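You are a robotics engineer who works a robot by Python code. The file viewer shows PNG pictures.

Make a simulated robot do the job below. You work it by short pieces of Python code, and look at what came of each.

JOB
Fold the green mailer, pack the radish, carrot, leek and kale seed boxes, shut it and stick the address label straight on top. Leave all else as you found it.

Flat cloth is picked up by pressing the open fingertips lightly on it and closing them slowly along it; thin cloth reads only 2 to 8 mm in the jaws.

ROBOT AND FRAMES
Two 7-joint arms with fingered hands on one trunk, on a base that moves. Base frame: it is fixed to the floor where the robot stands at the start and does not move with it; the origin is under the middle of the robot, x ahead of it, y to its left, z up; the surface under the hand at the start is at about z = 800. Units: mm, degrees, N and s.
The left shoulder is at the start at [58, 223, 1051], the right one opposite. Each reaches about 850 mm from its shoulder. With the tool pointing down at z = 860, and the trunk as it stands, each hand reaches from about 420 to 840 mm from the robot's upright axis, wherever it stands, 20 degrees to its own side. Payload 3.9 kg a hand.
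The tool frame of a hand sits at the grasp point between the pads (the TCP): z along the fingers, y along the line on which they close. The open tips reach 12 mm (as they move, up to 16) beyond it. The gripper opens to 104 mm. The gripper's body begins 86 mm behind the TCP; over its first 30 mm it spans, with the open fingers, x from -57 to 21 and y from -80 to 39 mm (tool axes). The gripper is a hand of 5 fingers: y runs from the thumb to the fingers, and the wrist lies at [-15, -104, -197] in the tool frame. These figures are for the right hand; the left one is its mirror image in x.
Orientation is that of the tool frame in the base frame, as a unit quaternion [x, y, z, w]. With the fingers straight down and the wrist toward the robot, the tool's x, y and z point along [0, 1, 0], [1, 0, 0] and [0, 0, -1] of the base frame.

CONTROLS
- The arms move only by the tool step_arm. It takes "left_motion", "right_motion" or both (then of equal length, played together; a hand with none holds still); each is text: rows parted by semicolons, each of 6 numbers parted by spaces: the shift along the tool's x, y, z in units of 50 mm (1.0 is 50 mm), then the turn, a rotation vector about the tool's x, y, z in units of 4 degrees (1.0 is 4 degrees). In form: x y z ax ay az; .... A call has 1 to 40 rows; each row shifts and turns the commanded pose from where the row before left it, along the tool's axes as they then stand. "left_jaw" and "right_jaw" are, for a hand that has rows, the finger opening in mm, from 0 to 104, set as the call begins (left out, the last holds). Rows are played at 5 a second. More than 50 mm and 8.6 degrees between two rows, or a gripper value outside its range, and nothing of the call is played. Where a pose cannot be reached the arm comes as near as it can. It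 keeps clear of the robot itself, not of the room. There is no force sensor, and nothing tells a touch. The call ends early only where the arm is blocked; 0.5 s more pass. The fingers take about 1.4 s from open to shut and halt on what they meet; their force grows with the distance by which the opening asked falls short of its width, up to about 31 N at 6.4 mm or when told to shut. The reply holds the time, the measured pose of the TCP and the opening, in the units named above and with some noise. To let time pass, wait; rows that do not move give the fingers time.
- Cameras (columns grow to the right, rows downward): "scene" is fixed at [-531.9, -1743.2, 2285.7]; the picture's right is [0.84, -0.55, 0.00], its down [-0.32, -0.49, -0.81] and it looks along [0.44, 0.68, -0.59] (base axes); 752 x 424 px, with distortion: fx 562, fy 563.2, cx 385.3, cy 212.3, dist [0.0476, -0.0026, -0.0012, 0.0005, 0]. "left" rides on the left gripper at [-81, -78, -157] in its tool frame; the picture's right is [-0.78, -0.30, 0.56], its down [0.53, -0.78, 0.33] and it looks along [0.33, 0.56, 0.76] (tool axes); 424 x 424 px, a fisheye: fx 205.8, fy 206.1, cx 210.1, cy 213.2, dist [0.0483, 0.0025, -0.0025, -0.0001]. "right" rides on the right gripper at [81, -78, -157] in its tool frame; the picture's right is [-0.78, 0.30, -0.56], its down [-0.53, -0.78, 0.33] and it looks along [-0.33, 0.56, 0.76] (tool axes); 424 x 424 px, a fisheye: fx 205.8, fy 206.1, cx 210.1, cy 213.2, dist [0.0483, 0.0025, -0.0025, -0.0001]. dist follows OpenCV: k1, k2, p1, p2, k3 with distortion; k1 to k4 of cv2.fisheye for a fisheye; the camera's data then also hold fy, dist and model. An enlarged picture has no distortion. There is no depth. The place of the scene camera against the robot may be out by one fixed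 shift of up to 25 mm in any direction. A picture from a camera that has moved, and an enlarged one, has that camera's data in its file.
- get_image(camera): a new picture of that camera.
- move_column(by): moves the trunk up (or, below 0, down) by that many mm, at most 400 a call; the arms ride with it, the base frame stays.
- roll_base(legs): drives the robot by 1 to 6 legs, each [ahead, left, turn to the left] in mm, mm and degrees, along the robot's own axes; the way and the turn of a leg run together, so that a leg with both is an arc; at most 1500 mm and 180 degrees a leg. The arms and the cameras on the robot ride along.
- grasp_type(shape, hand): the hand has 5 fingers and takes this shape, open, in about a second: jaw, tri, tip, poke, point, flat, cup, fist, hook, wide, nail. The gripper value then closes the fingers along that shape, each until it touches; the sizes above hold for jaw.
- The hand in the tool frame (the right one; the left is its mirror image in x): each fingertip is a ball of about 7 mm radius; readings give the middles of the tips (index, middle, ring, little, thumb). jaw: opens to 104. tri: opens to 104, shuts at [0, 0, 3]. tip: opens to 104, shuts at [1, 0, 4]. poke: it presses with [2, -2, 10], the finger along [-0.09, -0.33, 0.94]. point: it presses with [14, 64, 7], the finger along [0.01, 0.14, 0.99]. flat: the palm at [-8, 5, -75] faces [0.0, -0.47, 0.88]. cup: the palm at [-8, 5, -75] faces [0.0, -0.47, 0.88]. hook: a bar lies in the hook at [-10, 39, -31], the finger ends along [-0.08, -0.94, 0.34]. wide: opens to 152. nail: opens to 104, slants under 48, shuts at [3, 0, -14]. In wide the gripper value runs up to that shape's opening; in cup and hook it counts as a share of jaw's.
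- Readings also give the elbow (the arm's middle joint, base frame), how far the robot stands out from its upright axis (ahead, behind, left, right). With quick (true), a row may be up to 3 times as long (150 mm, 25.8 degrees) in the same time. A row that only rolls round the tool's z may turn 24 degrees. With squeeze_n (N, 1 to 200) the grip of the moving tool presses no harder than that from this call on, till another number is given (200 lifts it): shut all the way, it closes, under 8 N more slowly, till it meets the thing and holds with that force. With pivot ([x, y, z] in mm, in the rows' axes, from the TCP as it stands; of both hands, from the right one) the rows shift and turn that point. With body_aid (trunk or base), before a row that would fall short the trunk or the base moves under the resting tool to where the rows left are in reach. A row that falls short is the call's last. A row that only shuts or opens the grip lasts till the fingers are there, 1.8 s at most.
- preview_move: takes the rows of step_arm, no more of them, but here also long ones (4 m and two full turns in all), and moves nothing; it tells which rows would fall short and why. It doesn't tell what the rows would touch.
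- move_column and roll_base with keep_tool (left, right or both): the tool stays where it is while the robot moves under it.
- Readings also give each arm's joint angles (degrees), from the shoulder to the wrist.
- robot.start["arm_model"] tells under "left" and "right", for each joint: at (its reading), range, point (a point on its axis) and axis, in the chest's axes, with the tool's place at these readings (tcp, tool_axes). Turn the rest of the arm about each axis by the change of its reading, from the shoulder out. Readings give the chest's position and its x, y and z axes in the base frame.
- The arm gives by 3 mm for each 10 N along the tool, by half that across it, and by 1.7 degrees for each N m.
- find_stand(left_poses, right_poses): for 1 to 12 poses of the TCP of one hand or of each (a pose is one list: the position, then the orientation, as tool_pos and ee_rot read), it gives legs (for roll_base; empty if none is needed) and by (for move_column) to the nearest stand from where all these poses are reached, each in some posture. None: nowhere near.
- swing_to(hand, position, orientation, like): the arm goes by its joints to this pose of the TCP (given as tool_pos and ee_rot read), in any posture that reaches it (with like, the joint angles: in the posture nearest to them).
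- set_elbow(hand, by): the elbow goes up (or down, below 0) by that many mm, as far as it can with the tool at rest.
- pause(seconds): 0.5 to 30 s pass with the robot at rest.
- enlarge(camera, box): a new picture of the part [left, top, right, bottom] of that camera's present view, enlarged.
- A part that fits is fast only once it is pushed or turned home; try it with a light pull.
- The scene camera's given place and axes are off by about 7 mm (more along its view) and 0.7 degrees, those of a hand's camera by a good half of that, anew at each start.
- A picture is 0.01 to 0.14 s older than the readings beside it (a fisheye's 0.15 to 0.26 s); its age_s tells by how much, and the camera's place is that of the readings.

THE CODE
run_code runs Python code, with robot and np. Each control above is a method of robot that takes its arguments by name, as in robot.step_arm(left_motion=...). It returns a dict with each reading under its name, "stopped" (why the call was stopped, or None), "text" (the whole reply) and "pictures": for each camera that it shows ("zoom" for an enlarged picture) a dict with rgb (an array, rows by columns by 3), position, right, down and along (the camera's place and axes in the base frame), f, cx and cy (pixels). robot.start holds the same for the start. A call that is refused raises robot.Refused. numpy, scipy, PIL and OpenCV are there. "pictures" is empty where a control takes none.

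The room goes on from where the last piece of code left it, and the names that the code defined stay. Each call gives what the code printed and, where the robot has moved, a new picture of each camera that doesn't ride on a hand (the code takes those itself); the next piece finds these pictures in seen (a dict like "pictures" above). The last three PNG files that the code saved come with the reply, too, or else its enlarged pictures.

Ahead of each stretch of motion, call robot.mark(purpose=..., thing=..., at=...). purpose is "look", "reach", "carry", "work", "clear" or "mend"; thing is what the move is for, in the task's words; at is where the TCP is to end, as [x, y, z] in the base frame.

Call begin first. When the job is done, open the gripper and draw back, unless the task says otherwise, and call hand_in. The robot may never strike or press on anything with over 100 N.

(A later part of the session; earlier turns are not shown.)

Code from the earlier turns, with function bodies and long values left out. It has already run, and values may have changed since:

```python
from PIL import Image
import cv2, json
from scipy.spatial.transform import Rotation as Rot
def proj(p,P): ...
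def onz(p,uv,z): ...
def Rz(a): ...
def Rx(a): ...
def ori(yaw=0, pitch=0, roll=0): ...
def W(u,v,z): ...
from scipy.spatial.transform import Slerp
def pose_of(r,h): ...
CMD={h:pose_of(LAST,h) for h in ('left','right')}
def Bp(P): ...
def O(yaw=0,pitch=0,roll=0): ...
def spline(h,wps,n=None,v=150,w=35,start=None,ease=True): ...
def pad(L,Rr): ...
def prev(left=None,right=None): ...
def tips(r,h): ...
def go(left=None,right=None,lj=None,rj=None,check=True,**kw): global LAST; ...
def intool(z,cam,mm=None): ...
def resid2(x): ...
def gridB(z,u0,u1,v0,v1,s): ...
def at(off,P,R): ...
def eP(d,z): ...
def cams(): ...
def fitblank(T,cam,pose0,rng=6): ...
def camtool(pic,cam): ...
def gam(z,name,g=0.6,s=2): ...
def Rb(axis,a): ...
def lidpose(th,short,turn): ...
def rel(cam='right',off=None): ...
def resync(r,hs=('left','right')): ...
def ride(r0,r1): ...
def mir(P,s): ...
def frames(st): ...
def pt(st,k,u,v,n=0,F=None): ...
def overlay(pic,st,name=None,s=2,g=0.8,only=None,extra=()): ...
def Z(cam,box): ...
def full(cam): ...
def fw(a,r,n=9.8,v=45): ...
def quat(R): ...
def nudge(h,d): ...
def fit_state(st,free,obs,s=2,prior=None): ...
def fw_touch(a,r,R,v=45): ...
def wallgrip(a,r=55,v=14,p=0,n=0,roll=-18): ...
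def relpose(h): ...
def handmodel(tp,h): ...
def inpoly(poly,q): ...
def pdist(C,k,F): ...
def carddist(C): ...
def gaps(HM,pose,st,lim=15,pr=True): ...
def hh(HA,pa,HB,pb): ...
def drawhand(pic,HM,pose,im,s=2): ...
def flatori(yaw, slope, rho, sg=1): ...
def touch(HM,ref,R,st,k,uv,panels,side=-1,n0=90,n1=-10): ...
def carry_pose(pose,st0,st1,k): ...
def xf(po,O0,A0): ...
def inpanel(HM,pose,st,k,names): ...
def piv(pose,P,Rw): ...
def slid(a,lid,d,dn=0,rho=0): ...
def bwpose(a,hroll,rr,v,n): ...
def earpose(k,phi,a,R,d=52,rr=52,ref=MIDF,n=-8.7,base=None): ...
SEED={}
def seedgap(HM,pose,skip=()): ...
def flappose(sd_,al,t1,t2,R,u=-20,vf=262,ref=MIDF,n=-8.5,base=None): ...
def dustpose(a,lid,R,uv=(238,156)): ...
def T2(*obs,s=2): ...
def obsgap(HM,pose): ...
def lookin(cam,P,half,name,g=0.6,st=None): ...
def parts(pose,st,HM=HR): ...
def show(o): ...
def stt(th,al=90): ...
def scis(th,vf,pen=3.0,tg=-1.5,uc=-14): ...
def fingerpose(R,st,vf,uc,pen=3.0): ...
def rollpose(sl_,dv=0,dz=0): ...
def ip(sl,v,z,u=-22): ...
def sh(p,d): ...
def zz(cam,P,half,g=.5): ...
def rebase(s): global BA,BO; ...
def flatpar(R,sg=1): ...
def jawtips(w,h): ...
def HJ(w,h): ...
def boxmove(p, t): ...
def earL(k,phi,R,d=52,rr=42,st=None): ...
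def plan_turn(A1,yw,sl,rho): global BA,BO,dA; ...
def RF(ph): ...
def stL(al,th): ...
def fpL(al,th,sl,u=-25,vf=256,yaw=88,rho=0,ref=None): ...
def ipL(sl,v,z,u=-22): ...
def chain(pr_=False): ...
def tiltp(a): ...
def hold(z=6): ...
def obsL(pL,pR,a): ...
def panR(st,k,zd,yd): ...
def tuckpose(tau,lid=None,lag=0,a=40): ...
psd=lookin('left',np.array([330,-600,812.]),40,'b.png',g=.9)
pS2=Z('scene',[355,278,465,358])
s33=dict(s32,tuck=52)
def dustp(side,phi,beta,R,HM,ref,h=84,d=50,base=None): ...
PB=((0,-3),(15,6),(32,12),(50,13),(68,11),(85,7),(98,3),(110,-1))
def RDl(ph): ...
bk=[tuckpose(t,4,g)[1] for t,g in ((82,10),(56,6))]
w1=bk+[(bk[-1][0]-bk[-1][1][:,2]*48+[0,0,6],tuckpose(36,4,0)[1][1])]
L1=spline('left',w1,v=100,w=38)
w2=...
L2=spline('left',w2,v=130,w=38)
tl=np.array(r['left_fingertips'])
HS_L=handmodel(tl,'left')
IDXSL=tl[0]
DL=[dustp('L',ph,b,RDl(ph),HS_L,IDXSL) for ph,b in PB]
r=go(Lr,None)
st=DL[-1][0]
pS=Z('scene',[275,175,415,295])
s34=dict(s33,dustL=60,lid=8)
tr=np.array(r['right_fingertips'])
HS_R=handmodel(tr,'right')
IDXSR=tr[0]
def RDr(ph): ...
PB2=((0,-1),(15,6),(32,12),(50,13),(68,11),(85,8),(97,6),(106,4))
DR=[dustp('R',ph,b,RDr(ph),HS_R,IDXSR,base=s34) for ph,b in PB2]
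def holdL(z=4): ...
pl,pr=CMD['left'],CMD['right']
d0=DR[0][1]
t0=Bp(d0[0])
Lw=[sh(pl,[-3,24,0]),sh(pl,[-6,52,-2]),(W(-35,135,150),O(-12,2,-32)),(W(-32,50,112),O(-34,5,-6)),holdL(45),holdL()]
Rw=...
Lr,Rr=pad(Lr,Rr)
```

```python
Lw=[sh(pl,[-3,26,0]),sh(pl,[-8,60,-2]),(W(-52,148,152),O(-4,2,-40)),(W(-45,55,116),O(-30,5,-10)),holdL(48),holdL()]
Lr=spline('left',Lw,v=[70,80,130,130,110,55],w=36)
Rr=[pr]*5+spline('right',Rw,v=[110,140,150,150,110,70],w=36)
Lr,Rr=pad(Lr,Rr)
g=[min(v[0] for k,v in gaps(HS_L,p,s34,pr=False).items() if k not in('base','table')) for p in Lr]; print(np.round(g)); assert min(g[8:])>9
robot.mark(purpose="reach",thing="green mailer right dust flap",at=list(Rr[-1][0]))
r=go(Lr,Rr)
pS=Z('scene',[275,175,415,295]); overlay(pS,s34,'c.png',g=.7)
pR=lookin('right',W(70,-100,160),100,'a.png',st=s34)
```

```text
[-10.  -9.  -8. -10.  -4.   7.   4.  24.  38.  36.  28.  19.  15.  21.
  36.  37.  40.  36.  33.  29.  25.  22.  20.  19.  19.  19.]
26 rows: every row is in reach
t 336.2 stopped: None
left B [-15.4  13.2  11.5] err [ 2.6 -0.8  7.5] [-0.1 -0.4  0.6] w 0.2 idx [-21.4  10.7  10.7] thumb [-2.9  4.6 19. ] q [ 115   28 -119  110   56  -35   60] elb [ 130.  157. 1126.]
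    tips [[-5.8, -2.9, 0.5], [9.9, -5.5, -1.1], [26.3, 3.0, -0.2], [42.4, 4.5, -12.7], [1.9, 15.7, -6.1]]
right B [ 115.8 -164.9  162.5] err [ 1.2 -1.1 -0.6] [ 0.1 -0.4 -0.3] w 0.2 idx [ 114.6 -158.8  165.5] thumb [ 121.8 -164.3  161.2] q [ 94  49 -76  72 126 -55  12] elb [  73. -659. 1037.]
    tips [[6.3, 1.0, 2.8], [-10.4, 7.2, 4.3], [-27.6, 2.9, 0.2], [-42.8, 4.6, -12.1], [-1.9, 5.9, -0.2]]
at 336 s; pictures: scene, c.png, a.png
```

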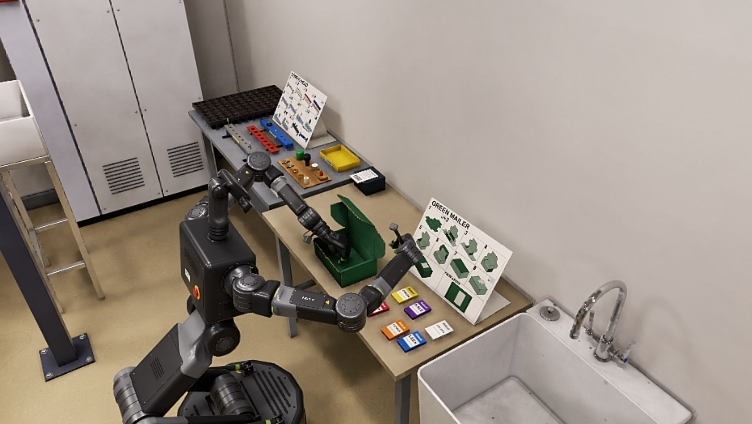

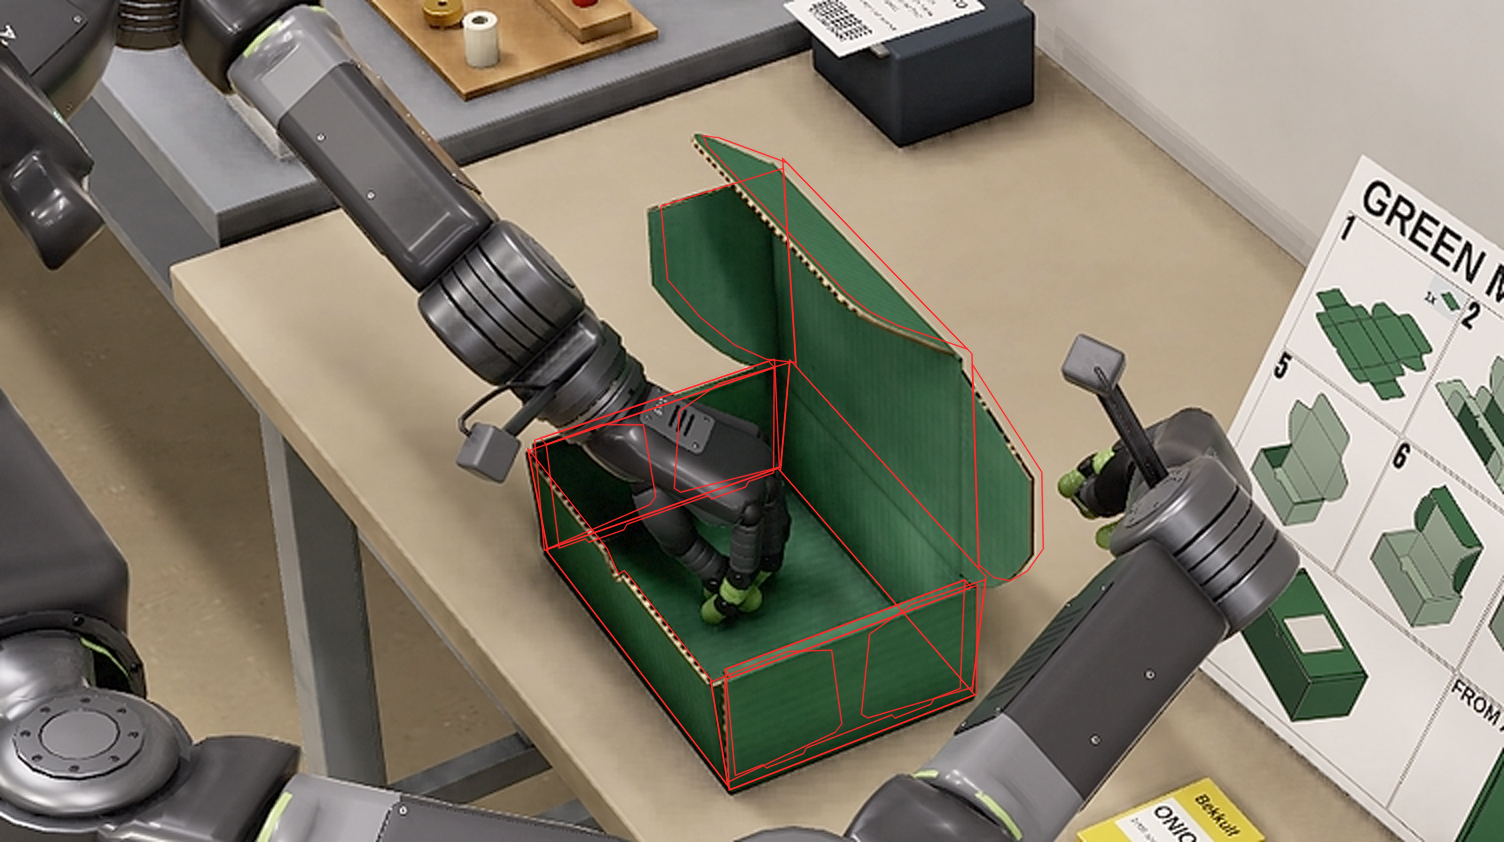

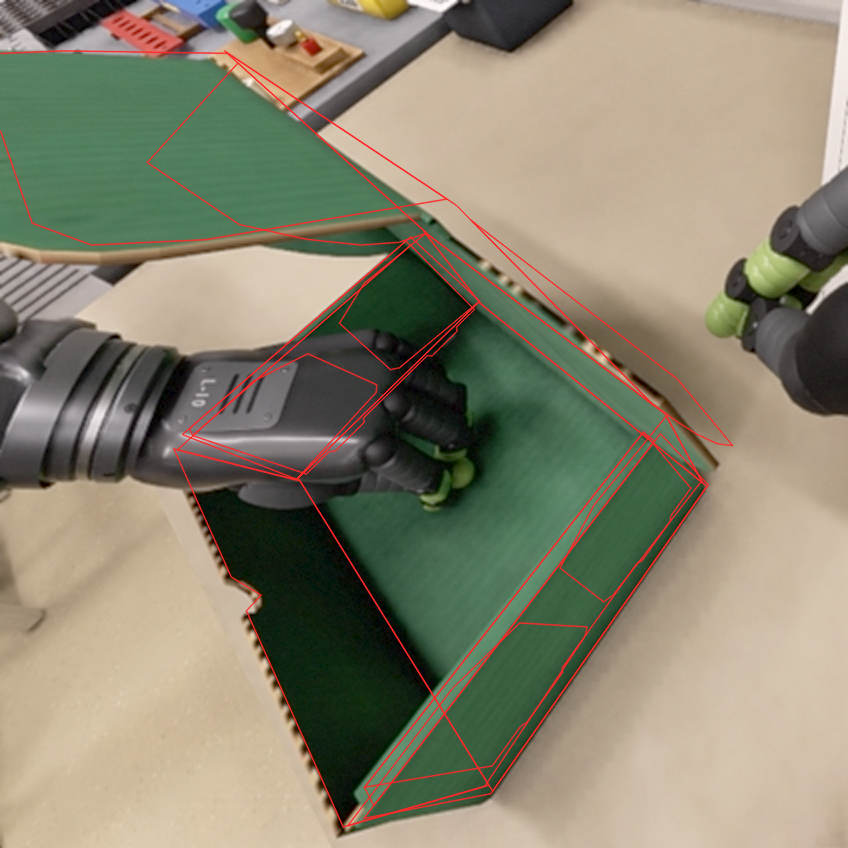

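```python
s34.update(lid=11.5,dustL=55)
PB2=((0,5.5),(15,9),(32,13),(50,13),(68,12),(85,9),(98,7),(110,5))
DR=[dustp('R',ph,b,RDr(ph),HS_R,IDXSR,base=s34) for ph,b in PB2]
Rr=spline('right',[p for s_,p in DR],v=75,w=30)
robot.mark(purpose="work",thing="green mailer right dust flap",at=list(Rr[-1][0]))
r=go([sh(CMD['left'],[0,0,-2]),sh(CMD['left'],[0,0,-3.5])],Rr); st=DR[-1][0]
pS=Z('scene',[275,175,415,295]); overlay(pS,st,'c.png',g=.7)
pR=lookin('right',W(50,-90,150),100,'a.png',st=st)
```

```text
11 rows: every row is in reach
t 338.9 stopped: None
left B [-14.9  12.   11.1] err [ 3.1 -2.  10.6] [-0.1 -0.5  0.7] w 0.2 idx [-21.8  10.1  12.7] thumb [-2.3  3.5 18.7] q [ 116   28 -119  110   56  -35   60] elb [ 131.  158. 1122.]
    tips [[-6.0, -3.8, -2.0], [9.9, -5.5, -1.1], [26.3, 3.0, -0.2], [42.4, 4.5, -12.7], [1.9, 15.7, -6.1]]
right B [  26.  -105.4  159.5] err [-1.3 -0.8  0.8] [ 0.6 -0.1 -0.3] w 0.2 idx [ 27.7 -99.4 162.6] thumb [  27.9 -106.3  156.3] q [104  61 -91 118  64 -38  99] elb [  19. -706. 1064.]
    tips [[6.3, 1.0, 2.8], [-11.8, 6.4, 3.3], [-27.6, 2.9, 0.2], [-42.8, 4.6, -12.1], [-2.9, 2.0, 1.5]]
at 340 s; pictures: scene, c.png, a.png
```

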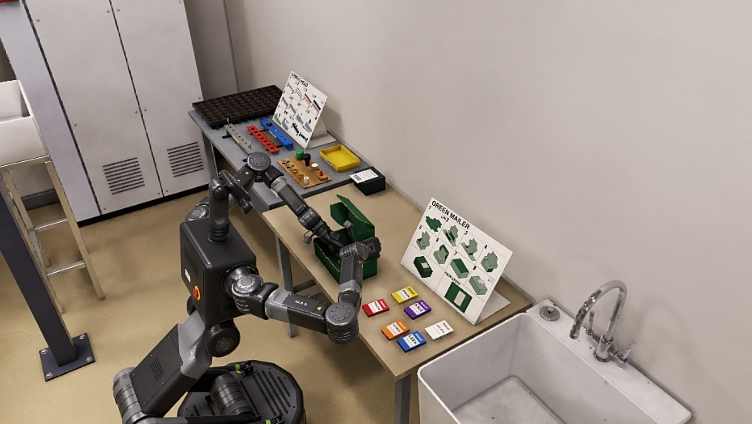

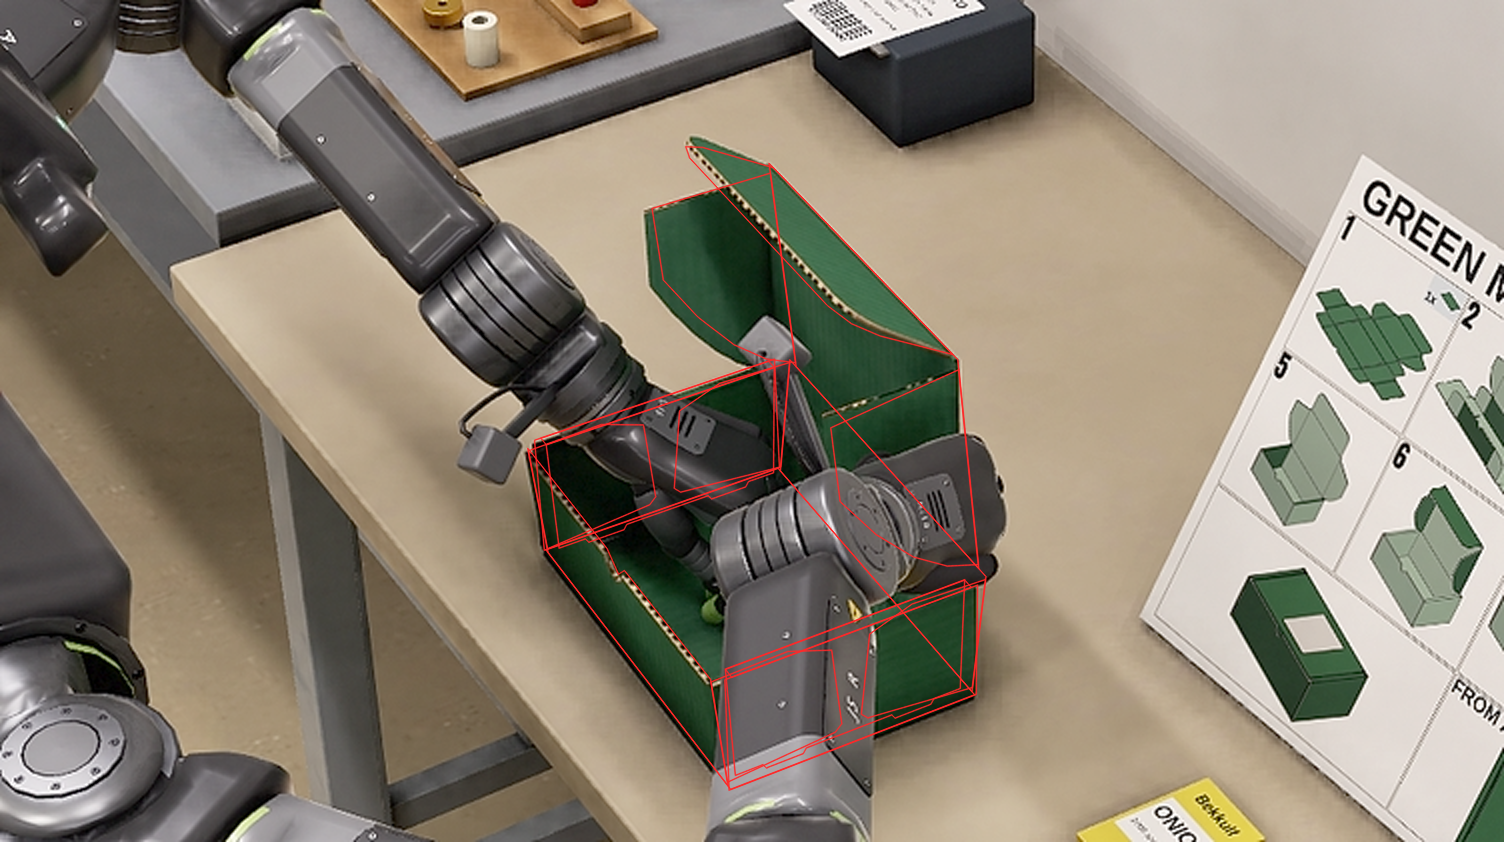

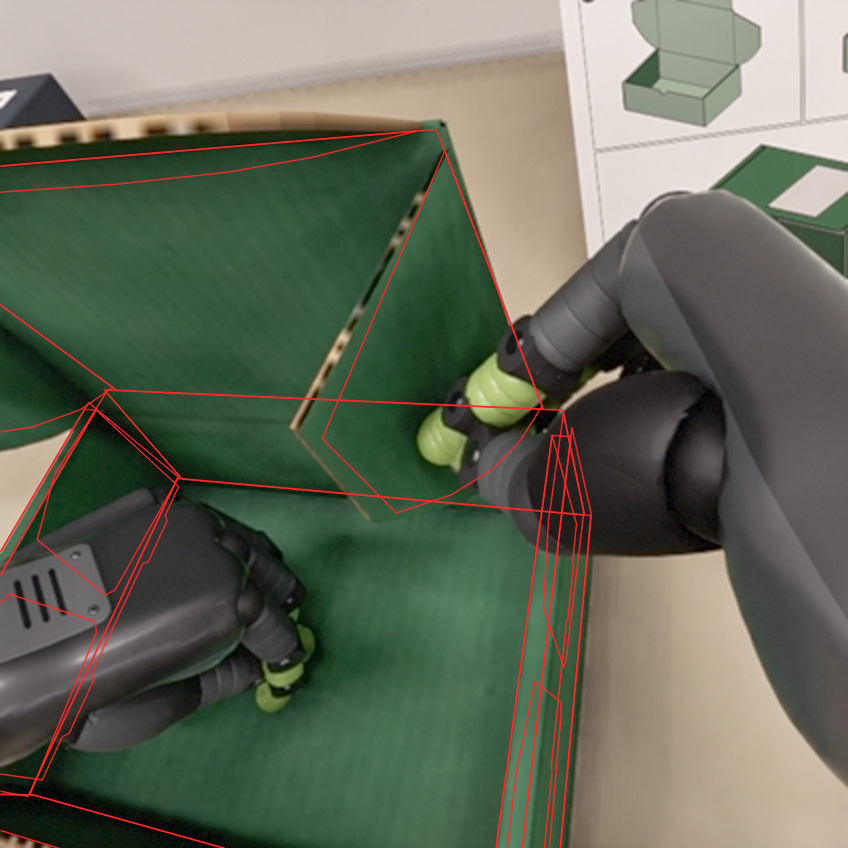

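```python
for nm,a,b in (('kale',(250,357),(686,323)),('kale',(329,322),(781,419)),('cel',(400,284),(906,536)),('cel',(473,264),(996,644)),('cel',(288,137),(1118,443)),('cel',(358,126),(1211,548)),('leek',(438,333),(831,553)),('leek',(511,314),(924,662)),('car',(370,412),(651,434)),('car',(444,382),(746,538)),('rad',(185,483),(462,215)),('rad',(282,466),(533,317))):
    X,e=T2((psd,a),(pS2,b)); print(nm,X.round(1),e, np.ravel(onz(pS2,(np.array(b)+.5)/2-.5,814.6)).round(1))
# side height from the scene: top and bottom of the near corner
for nm,t,b in (('kale',(781,419),(781,441)),('leek',(704,767),(704,788)),('cel',(996,644),(997,667)),('car',(535,641),(536,665))):
    B_=np.ravel(onz(pS2,(np.array(b)+.5)/2-.5,799.6)); hs=np.arange(5,25,.1); d=[np.linalg.norm(proj(pS2,(B_+[0,0,h])[None])[0]-((np.array(t)+.5)/2-.5)) for h in hs]; print(nm,hs[np.argmin(d)].round(1),B_.round(1))
```

```text
kale [ 351.7 -556.2  809. ] [0.9 0.9] [ 349.3 -560.6  814.6]
kale [ 352.3 -612.9  811.5] [0.1 0.1] [ 350.3 -615.3  814.6]
cel [ 356.9 -677.6  809.9] [0. 0.] [ 354.1 -681.   814.6]
cel [ 352.8 -732.7  811.8] [0.5 0.5] [ 350.5 -734.7  814.6]
cel [ 441.7 -684.   811.6] [0.3 0.3] [ 439.4 -686.2  814.6]
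cel [ 437.  -738.8  812.4] [0.1 0.1] [ 435.7 -740.3  814.6]
leek [ 330.6 -671.6  812.1] [0.3 0.3] [ 328.8 -673.5  814.6]
leek [ 326.7 -727.   813. ] [0.4 0.4] [ 326.2 -728.1  814.6]
car [ 311.8 -594.6  811.6] [0.7 0.7] [ 309.4 -597.   814.6]
car [ 311.1 -650.7  811.8] [0.5 0.5] [ 309.  -652.8  814.6]
rad [ 315.5 -471.8  811.8] [0.4 0.4] [ 313.5 -474.3  814.6]
rad [ 307.8 -526.9  811.5] [0.5 0.5] [ 306.6 -529.5  814.6]
kale 10.6 [ 353.3 -612.1  799.6]
leek 9.9 [ 244.1 -721.6  799.6]
cel 10.8 [ 353.7 -732.5  799.6]
car 11.4 [ 227.6 -649.6  799.6]
at 340 s; pictures: none, as the robot has not moved
```

```python
def sc(px,z=811.7): return np.ravel(onz(pS2,(np.array(px)+.5)/2-.5,z))
CN={'radish':[(462,215),(533,317),(312,393)],'carrot':[(651,434),(746,538),(535,641),(443,537)],'leek':[(831,553),(924,662),(704,767),(613,655)],'kale':[(880,227),(977,321),(781,419),(686,323)]}
for k,c in CN.items():
    P=np.array([sc(x) for x in c]); 
    if len(P)==3: P=np.vstack([P,P[0]+P[2]-P[1]])
    d=(P[0]+P[1]-P[2]-P[3])/2; SEED[k]=(P.mean(0),np.degrees(np.arctan2(d[1],d[0]))); print(k,P.mean(0).round(1),round(SEED[k][1],1),np.linalg.norm(d).round(1),np.linalg.norm(P[0]-P[1]).round(1))
for k in ('onion','celery'): SEED[k]=(SEED[k][0]+[2.3,2.3,-3],SEED[k][1])
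s35=dict(s34,dustR=55,tuck=50)
def grasp(k,z=811.0): c,a=SEED[k]; R=ori(a); return (np.r_[c[:2],z]+R@[8,0,0],R)
def placep(v,z): return (W(1,v+8,z),O(0,0))
def inway(v,z): return [(W(-62,-135,118),O(2,0)),(W(-50,min(v+8,-25)-20,114),O(0,0)),(W(-14,v+6,88),O(0,0)),(W(0,v+8,52),O(0,0)),placep(v,z)]
for v in (30,-32):
    Rr=spline('right',inway(v,14.5),start=(W(-60,-230,110),O(0,0)),v=120)
    print(v,[ '%.0f %s %s'%min((x[0],k,x[1]) for k,x in gaps(HJ(86,'right'),p,s35,pr=False).items() if k not in('base','table')) for p in Rr])
    gaps(HJ(95,'right'),Rr[-1],s35,14)
for k in CN: print(k,seedgap(HJ(100,'right'),grasp(k),skip=(k,)),gaps(HJ(100,'right'),grasp(k),s35,pr=False)['card'][0].round())
```

```text
radish [ 270.  -494.   811.7] -7.5 84.1 55.8
carrot [ 268.8 -622.7  811.7] -0.0 84.2 55.9
leek [ 286.5 -697.2  811.7] -2.0 85.5 54.7
kale [ 393.7 -585.1  811.7] 0.7 84.3 55.4
30 ['66 dustR index1', '55 dustR index1', '38 dustR index1', '24 dustR index1', '11 dustR middle1', '13 dustR ring1', '21 dustR ring1', '26 inR ring3', '25 front thumb3', '21 front thumb3', '15 front thumb3', '7 front thumb3', '8 front thumb3', '12 front thumb2', '12 lid middle1', '10 back middle1', '9 back middle1', '8 back middle1']
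    base -0 middle3[56, 27, 9], front 11 thumb2[-104, 39, 21], back 7 middle1[124, 27, 17], table 3 middle3
-32 ['66 dustR index1', '54 dustR index1', '36 dustR index1', '22 dustR index1', '10 dustR middle1', '13 dustR ring1', '23 inR middle3', '28 inR ring3', '26 front thumb3', '16 front thumb3', '7 front thumb3', '12 front thumb2', '12 lid middle1', '10 back middle1', '9 back middle1', '8 back middle1']
    base -0 middle3[55, -35, 9], front 11 thumb2[-104, -23, 21], back 7 middle1[124, -35, 17], table 3 middle3
radish (16, 'onion', 'middle2') 165.0
carrot (12, 'leek', 'little3') 174.0
leek (1, 'celery', 'middle3') 161.0
kale (20, 'carrot', 'thumb3') 49.0
at 340 s; pictures: none, as the robot has not moved
```

```python
pr=CMD['right']; pl=CMD['left']
R1=spline('right',[sh(pr,[-2,-26,0]),sh(pr,[-6,-62,-2]),sh(pr,[-14,-82,-4])],v=[75,90,110],ease=False)
robot.mark(purpose="clear",thing="green mailer right dust flap",at=list(R1[-1][0]))
r=go(None,R1)
g=grasp('radish'); above=(g[0]+[0,0,45],g[1])
R2=spline('right',[(np.array([280,-465,915.]),ori(-6,0,22)),above],v=140,w=36)
waitL=(W(20,178,178),O(-4,0,-50))
L2=spline('left',[holdL(55),(W(-45,55,118),O(-30,5,-10)),(W(-52,150,156),O(-6,2,-38)),(W(-25,184,172),O(-4,0,-48)),waitL],v=[100,130,130,130,100],w=36)
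print(np.round([min(v[0] for k,v in gaps(HS_L,p,s35,pr=False).items() if k not in('base','table')) for p in L2]),np.round([min(v[0] for k,v in gaps(HJ(104,'right'),p,s35,pr=False).items()) for p in R2]))
robot.mark(purpose="reach",thing="radish seed box",at=list(g[0]))
r=go(L2,R2,rj=100)
pR=lookin('right',np.r_[SEED['radish'][0]],75,'a.png',g=.9)
pS=Z('scene',[275,175,415,295]); overlay(pS,s35,'c.png',g=.7)
def seedov(p,name):
    im=cv2.resize(p['rgb'],None,fx=2,fy=2,interpolation=cv2.INTER_CUBIC)
    for k,(c,a) in SEED.items():
        U=(proj(p,np.array([np.r_[c[:2],811.7]+Rz(a)@[x,y,0] for x,y in((42.3,27.7),(42.3,-27.7),(-42.3,-27.7),(-42.3,27.7))]))+.5)*2-.5
        if abs(U).max()<4000: cv2.polylines(im,[(U*16).astype(np.int32)],True,(0,255,255),1,cv2.LINE_AA,4)
    Image.fromarray(im).save(name)
seedov(pR,'a.png'); print(r['right_tool_pos']-CMD['right'][0])
```

```text
5 rows: every row is in reach
t 341.9 stopped: None
left B [-14.9  12.   11.1] err [ 3.1 -2.  10.6] [-0.1 -0.5  0.7] w 0.2 idx [-21.8  10.1  12.7] thumb [-2.3  3.5 18.7] q [ 116   28 -119  110   56  -35   60] elb [ 131.  158. 1122.]
    tips [[-6.0, -3.8, -2.0], [9.9, -5.5, -1.1], [26.3, 3.0, -0.2], [42.4, 4.5, -12.7], [1.9, 15.7, -6.1]]
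right B [  13.  -186.7  153.2] err [-0.3 -0.1 -1.5] [ 0.5 -0.2 -0.3] w 0.2 idx [  11.  -181.   156.8] thumb [  18.8 -190.3  151.6] q [104  75 -91 118  80 -33  77] elb [ -50. -741. 1059.]
    tips [[6.2, -2.6, 1.9], [-9.7, 9.4, 4.8], [-27.6, 2.9, 0.2], [-42.8, 4.6, -12.1], [-3.1, 6.2, -1.2]]
[19. 22. 28. 35. 40. 43. 38. 27. 12. 12. 19. 30. 40. 42. 33. 23. 18. 17.] [56. 65. 76. 88. 97. 85. 69. 51. 45.]
18 rows: every row is in reach
t 346.5 stopped: None
left B [ 19.1 179.6 178.3] err [-0.9  1.6  0.3] [ 0.4 -0.6  0.5] w 0.2 idx [ 17.1 175.2 181.9] thumb [ 35.1 184.5 181. ] q [ 121   64 -109  104  121  -31   36] elb [  -6.  305. 1100.]
    tips [[-5.7, -1.7, 1.1], [9.9, -5.5, -1.1], [26.3, 3.0, -0.2], [42.4, 4.5, -12.7], [1.9, 15.7, -6.1]]
right B [ -21.3 -272.3   55.9] err [-0.   1.4 -0.7] [ 0.6 -0.4 -0.2] w 97.8 idx [  36.  -271.    53.2] thumb [ -79.3 -267.    53.9] q [107  69 -98 125  57 -72  70] elb [ -22. -724. 1065.]
    tips [[6.3, 57.0, 3.1], [-10.5, 57.5, 4.3], [-27.1, 57.6, 0.9], [-43.0, 55.5, -18.9], [0.2, -58.2, 1.7]]
[ 0.05051126  1.4291005  -0.7       ]
at 347 s; pictures: scene, c.png, a.png
```

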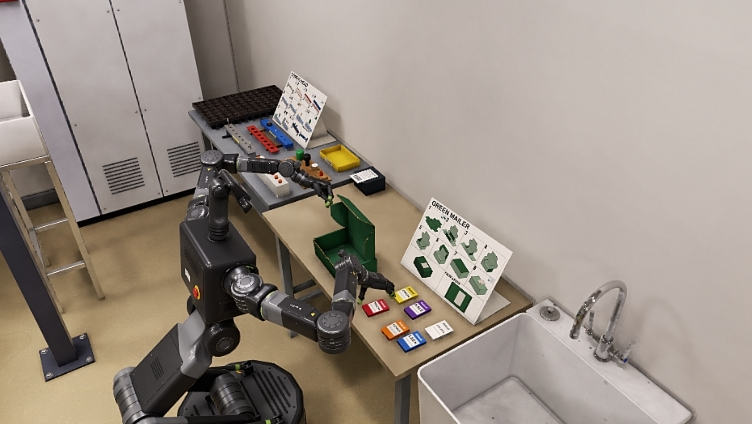

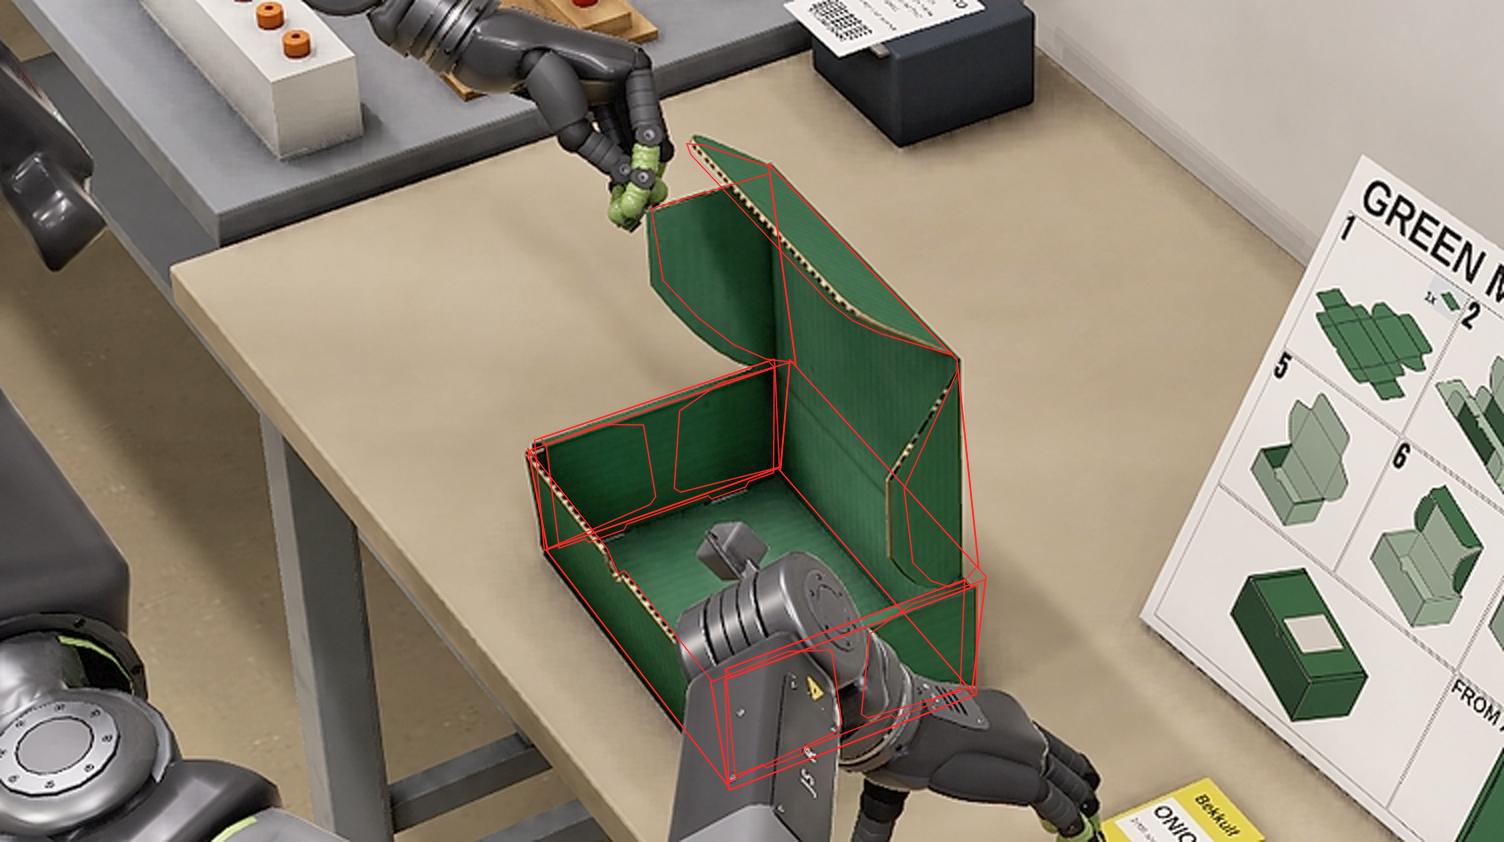

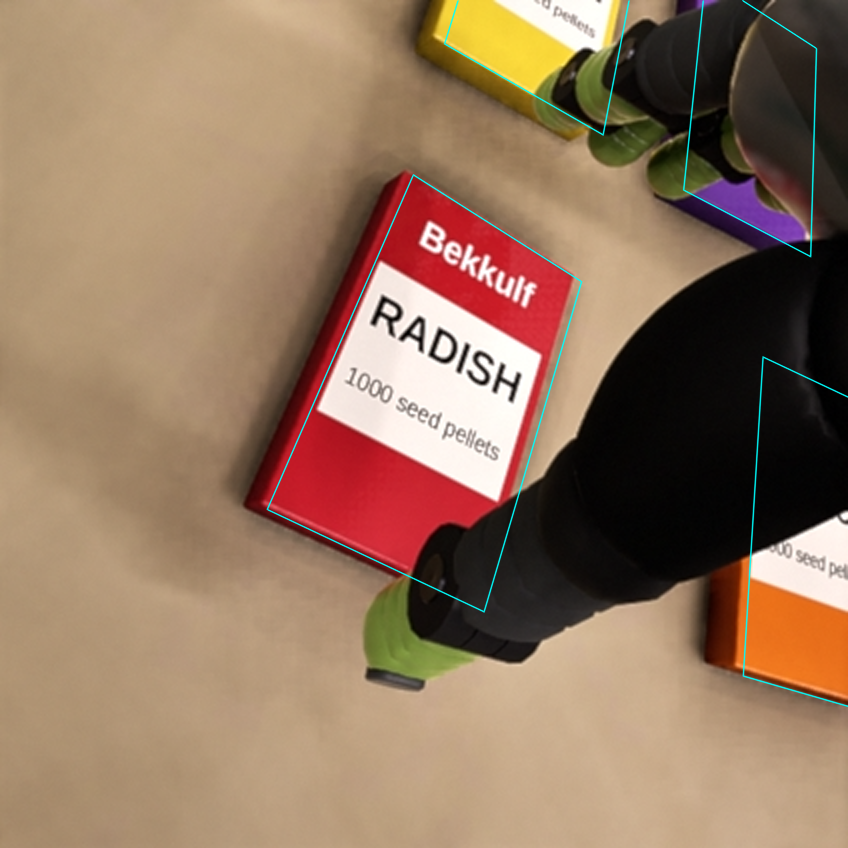

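```python
g=grasp('radish',811.8); g=(g[0]+[0.5,0.5,0],g[1])
r=go(None,spline('right',[g],v=60))
r=go(None,[g],rj=0,squeeze_n=12)
print([t.round(1) for t in tips(r,'right')])
pR=lookin('right',np.r_[SEED['radish'][0]],85,'a.png',g=.9)
```

```text
5 rows: every row is in reach
t 348.0 stopped: None
left B [ 17.9 179.  177.6] err [-2.1  1.  -0.4] [ 0.4 -0.6  0.5] w 0.2 idx [ 15.9 174.6 181.2] thumb [ 33.9 183.9 180.3] q [ 121   64 -109  104  121  -31   36] elb [  -6.  305. 1100.]
    tips [[-5.7, -1.7, 1.1], [9.9, -5.5, -1.1], [26.3, 3.0, -0.2], [42.4, 4.5, -12.7], [1.9, 15.7, -6.1]]
right B [ -19.  -270.6   10.9] err [ 1.8  2.6 -1.5] [ 0.3 -0.5 -0.5] w 97.4 idx [  38.4 -269.5    8.3] thumb [ -76.9 -265.1    8.7] q [ 101   68 -100  124   49  -68   74] elb [ -17. -725. 1050.]
    tips [[6.3, 57.0, 3.1], [-10.5, 57.5, 4.3], [-27.1, 57.6, 0.9], [-43.0, 55.5, -18.9], [0.2, -58.2, 1.7]]
1 rows: every row is in reach
t 348.9 stopped: None
left B [ 18.  178.9 177.5] err [-2.   0.9 -0.5] [ 0.4 -0.4  0.4] w 0.2 idx [ 16.  174.5 181.1] thumb [ 34.  183.8 180.1] q [ 121   64 -109  104  121  -31   36] elb [  -6.  305. 1100.]
    tips [[-5.7, -1.7, 1.1], [9.9, -5.5, -1.1], [26.3, 3.0, -0.2], [42.4, 4.5, -12.7], [1.9, 15.7, -6.1]]
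right B [ -18.8 -270.8   10.8] err [ 2.   2.4 -1.6] [ 0.4 -0.6 -0.2] w 80.3 idx [  30.6 -269.7    6.8] thumb [ -67.5 -266.6    7.3] q [ 101   68 -100  124   49  -68   74] elb [ -18. -723. 1052.]
    tips [[5.4, 49.1, 4.5], [-11.0, 49.5, 3.9], [-27.5, 48.9, 0.7], [-43.1, 46.4, -14.2], [-0.1, -48.9, 3.0]]
[array([ 323.1, -484.4,  806.2]), array([ 321.3, -500.7,  806.7]), array([ 318.5, -517. ,  809.7]), array([ 313.8, -532.2,  824.5]), array([ 225.3, -476.7,  806.7])]
at 349 s; pictures: scene, a.png
```

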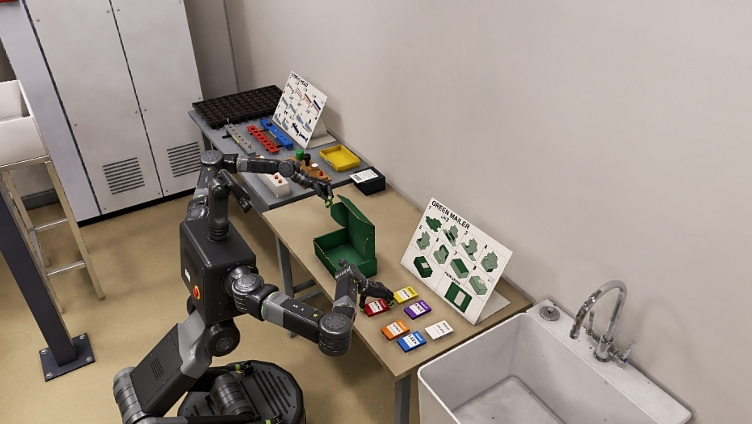

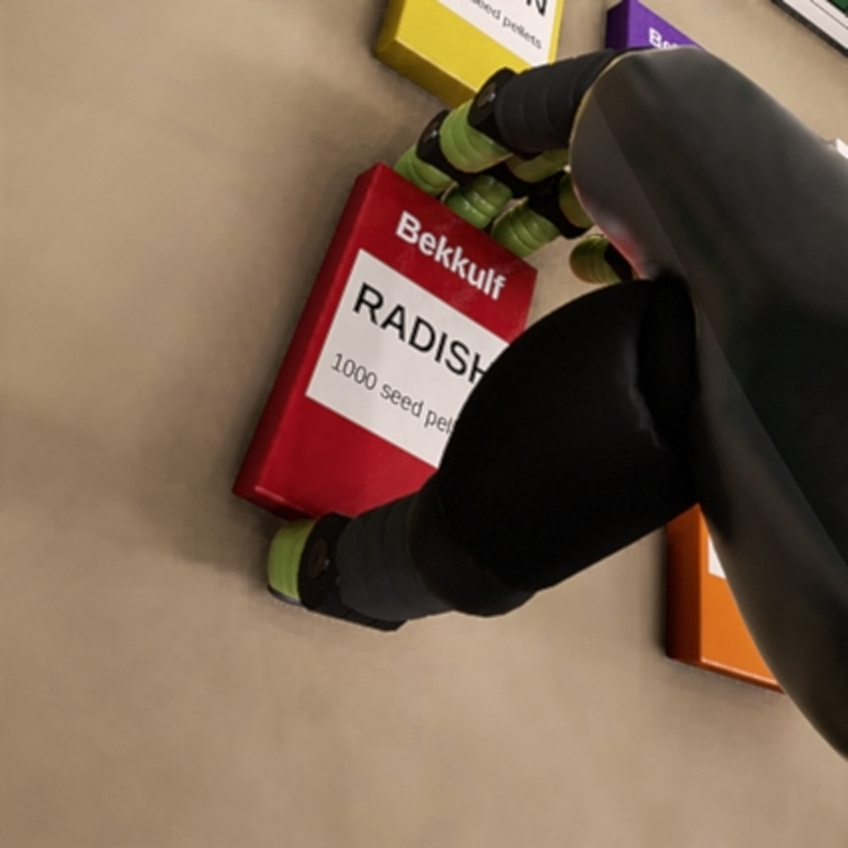

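```python
s35.update(back=88,lid=7.5,dustR=65,dustL=52,tuck=48)
def inway(v,z,u=-3): return [(W(-66,-190,108),O(-2,0)),(W(-66,-125,117),O(0,0)),(W(-50,min(v+6,-25)-18,115),O(0,0)),(W(-14,v+5,90),O(0,0)),(W(u-1,v+6,55),O(0,0)),(W(u,v+6,z),O(0,0))]
pr=CMD['right']
Rr=spline('right',[(pr[0]+[-3,4,40],pr[1])]+inway(30,36),v=[90,160,160,160,150,110,70])
print([ '%.0f %s'%min((x[0],k) for k,x in gaps(HJ(83,'right'),p,s35,pr=False).items() if k not in('base','table')) for p in Rr])
robot.mark(purpose="carry",thing="radish seed box",at=list(W(-3,36,14)))
r=go(None,Rr)
pR=lookin('right',W(0,30,30),105,'a.png',st=s35,g=.6)
```

```text
['83 dustR', '82 dustR', '82 dustR', '85 dustR', '96 dustR', '76 dustR', '51 dustR', '26 dustR', '7 dustR', '5 dustR', '17 dustR', '25 front', '18 front', '11 front', '11 front', '11 front', '10 lid', '10 back', '10 back', '10 back']
20 rows: every row is in reach
t 354.0 stopped: None
left B [ 18.2 179.2 178.2] err [-1.8  1.2  0.2] [ 0.3 -0.5  0.7] w 0.2 idx [ 16.2 174.8 181.8] thumb [ 34.2 184.2 180.8] q [ 121   64 -109  104  121  -31   36] elb [  -9.  304. 1103.]
    tips [[-5.7, -1.7, 1.1], [9.9, -5.5, -1.1], [26.3, 3.0, -0.2], [42.4, 4.5, -12.7], [1.9, 15.7, -6.1]]
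right B [-1.5 35.5 36.7] err [ 1.5 -0.5  0.7] [ 0.3 -0.  -0.5] w 78.4 idx [46.1 40.2 31.7] thumb [-47.4  35.1  34.3] q [105  14 -99 102  56 -83  96] elb [ 163. -488. 1081.]
    tips [[5.1, 47.5, 5.0], [-11.2, 49.7, 2.7], [-27.3, 48.6, -0.4], [-42.6, 45.0, -13.2], [-0.8, -45.9, 2.4]]
at 354 s; pictures: scene, a.png
```

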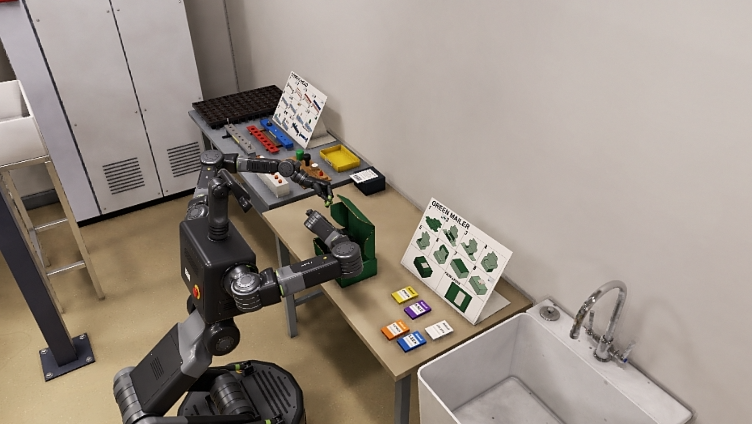

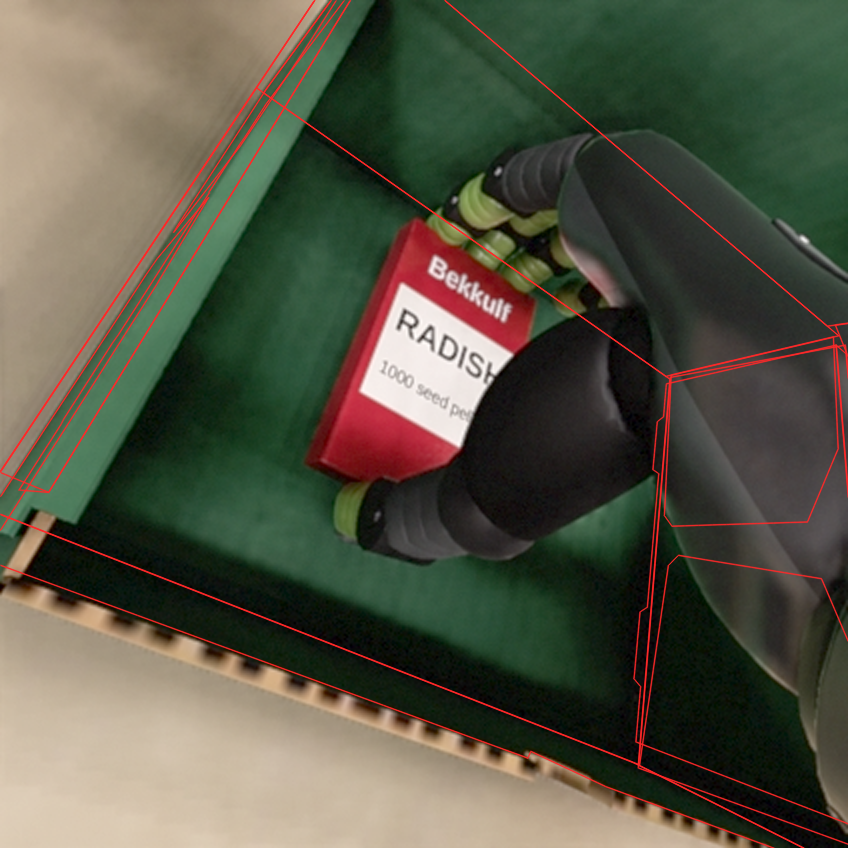

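```python
pS=Z('scene',[275,175,415,295]); overlay(pS,s35,'c.png',g=.7)
pL=lookin('left',W(20,40,100),130,'b.png',st=s35,g=.6)
```

```text
at 354 s; pictures: c.png, b.png
```

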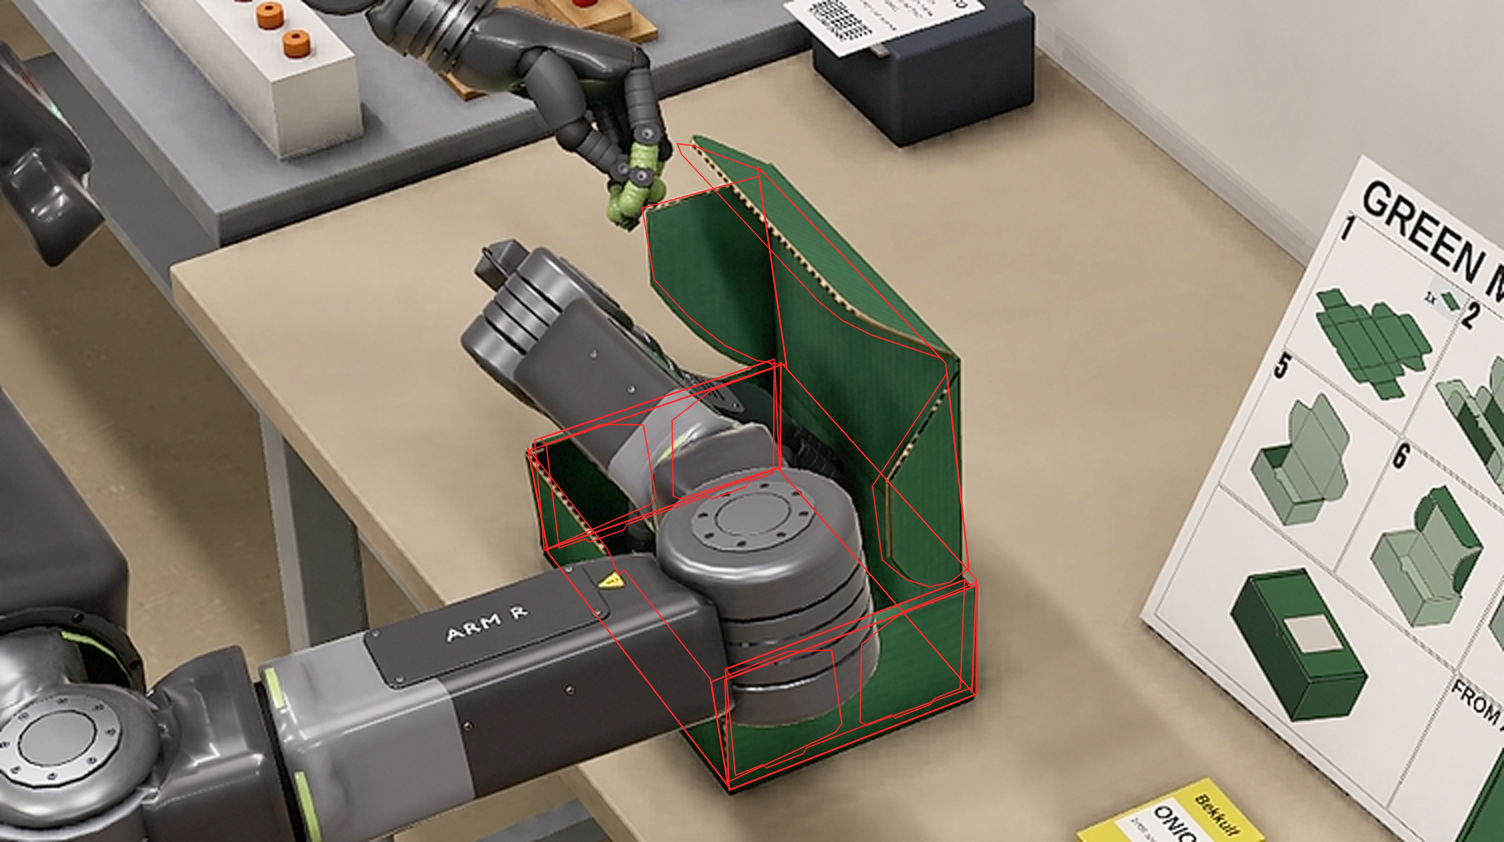

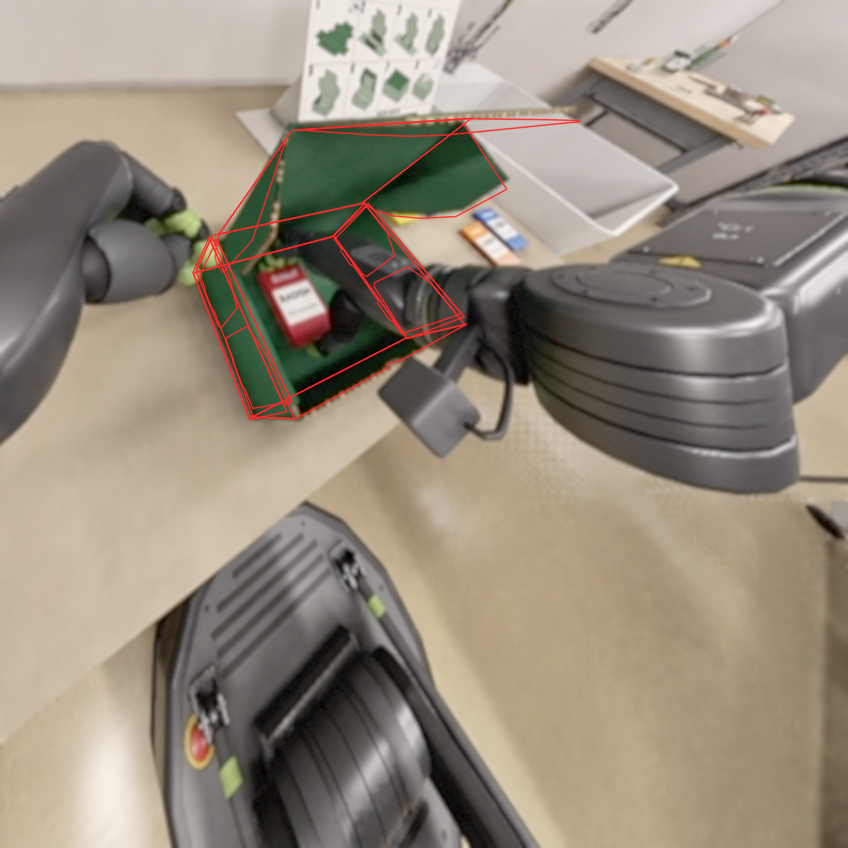

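```python
s35.update(back=89,lid=3.5,dustR=63,dustL=54)
def outway(v,u=-3): return [(W(u-1,v+6,58),O(0,0)),(W(-13,v+5,97),O(0,0)),(W(-52,min(v+6,-25)-18,116),O(0,0)),(W(-72,-125,118),O(0,0)),(W(-72,-190,110),O(-1,0))]
def chk(P,w): return min((round(x[0]),k,x[1]) for p in P for k,x in gaps(HJ(w,'right'),p,s35,pr=False).items() if k not in('base','table'))
pz=(W(-3,36,13),O(0,0))
r=go(None,spline('right',[pz],v=45))
robot.mark(purpose="clear",thing="radish seed box",at=list(pz[0]+[0,0,45]))
r=go(None,[pz],rj=94)
g=grasp('carrot',812.3); g=(g[0]+[-1.5,-1.5,0],g[1])
Rr=spline('right',outway(30)+[(g[0]+[-8,60,75],g[1]),(g[0]+[0,0,30],g[1])],v=[80,120,150,170,170,170,120]); print(chk(Rr,94))
assert chk(Rr,94)[0]>2
robot.mark(purpose="reach",thing="carrot seed box",at=list(g[0]))
r=go(None,Rr); print(r['right_tool_pos']-CMD['right'][0])
pR=lookin('right',np.r_[SEED['carrot'][0]],85,'a.png',g=.9); seedov(pR,'a.png')
pS=Z('scene',[275,175,415,295]); overlay(pS,s35,'c.png',g=.7)
```

```text
4 rows: every row is in reach
t 355.3 stopped: None
left B [ 18.  179.2 178.3] err [-2.   1.2  0.3] [ 0.4 -0.5  0.7] w 0.2 idx [ 16.  174.8 181.9] thumb [ 34.  184.2 180.9] q [ 121   64 -109  104  121  -31   36] elb [  -9.  304. 1103.]
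    tips [[-5.7, -1.7, 1.1], [9.9, -5.5, -1.1], [26.3, 3.0, -0.2], [42.4, 4.5, -12.7], [1.9, 15.7, -6.1]]
right B [-0.4 37.3 16. ] err [2.6 1.3 3. ] [ 0.3 -0.2 -0.5] w 77.7 idx [47.1 42.1 11.2] thumb [-46.3  36.9  13.5] q [ 102   14 -101  101   53  -82   97] elb [ 165. -485. 1065.]
    tips [[5.1, 47.5, 5.0], [-11.2, 49.7, 2.7], [-27.3, 48.6, -0.4], [-42.6, 45.0, -13.2], [-0.8, -45.9, 2.4]]
1 rows: every row is in reach
t 356.9 stopped: None
left B [ 18.  179.  178.3] err [-2.   1.   0.3] [ 0.4 -0.5  0.7] w 0.2 idx [ 16.  174.6 181.9] thumb [ 34.  184.  180.9] q [ 121   64 -109  104  121  -31   36] elb [  -9.  304. 1103.]
    tips [[-5.7, -1.7, 1.1], [9.9, -5.5, -1.1], [26.3, 3.0, -0.2], [42.4, 4.5, -12.7], [1.9, 15.7, -6.1]]
right B [-0.6 37.1 16.2] err [2.4 1.1 3.2] [ 0.2 -0.4 -0.4] w 95.5 idx [53.2 42.2 12.6] thumb [-55.3  37.3  13.1] q [ 102   14 -101  101   53  -82   97] elb [ 165. -485. 1065.]
    tips [[5.4, 53.8, 4.0], [-11.4, 58.0, 3.7], [-28.1, 54.9, 0.7], [-42.6, 53.5, -16.9], [-0.2, -54.7, 2.7]]
(7, 'back', 'middle1')
24 rows: every row is in reach
t 362.8 stopped: None
left B [ 18.2 178.3 178.6] err [-1.8  0.3  0.6] [ 0.2 -0.4  0.5] w 0.2 idx [ 16.2 173.9 182.2] thumb [ 34.2 183.3 181.2] q [ 120   64 -109  104  121  -31   36] elb [  -5.  306. 1106.]
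    tips [[-5.7, -1.7, 1.1], [9.9, -5.5, -1.1], [26.3, 3.0, -0.2], [42.4, 4.5, -12.7], [1.9, 15.7, -6.1]]
right B [ -20.7 -401.6   40.2] err [-1.8  2.3 -2.7] [ 0.5 -0.3 -0.5] w 91.9 idx [  32.8 -394.1   36.5] thumb [ -74.5 -403.4   37.5] q [101  86 -94 114  69 -55  35] elb [-120. -753. 1052.]
    tips [[5.4, 53.8, 4.0], [-11.1, 53.7, 4.2], [-28.1, 54.9, 0.7], [-42.6, 53.5, -16.9], [0.3, -53.8, 2.4]]
[-1.66653312  2.36326957 -2.7       ]
at 363 s; pictures: scene, a.png, c.png
```

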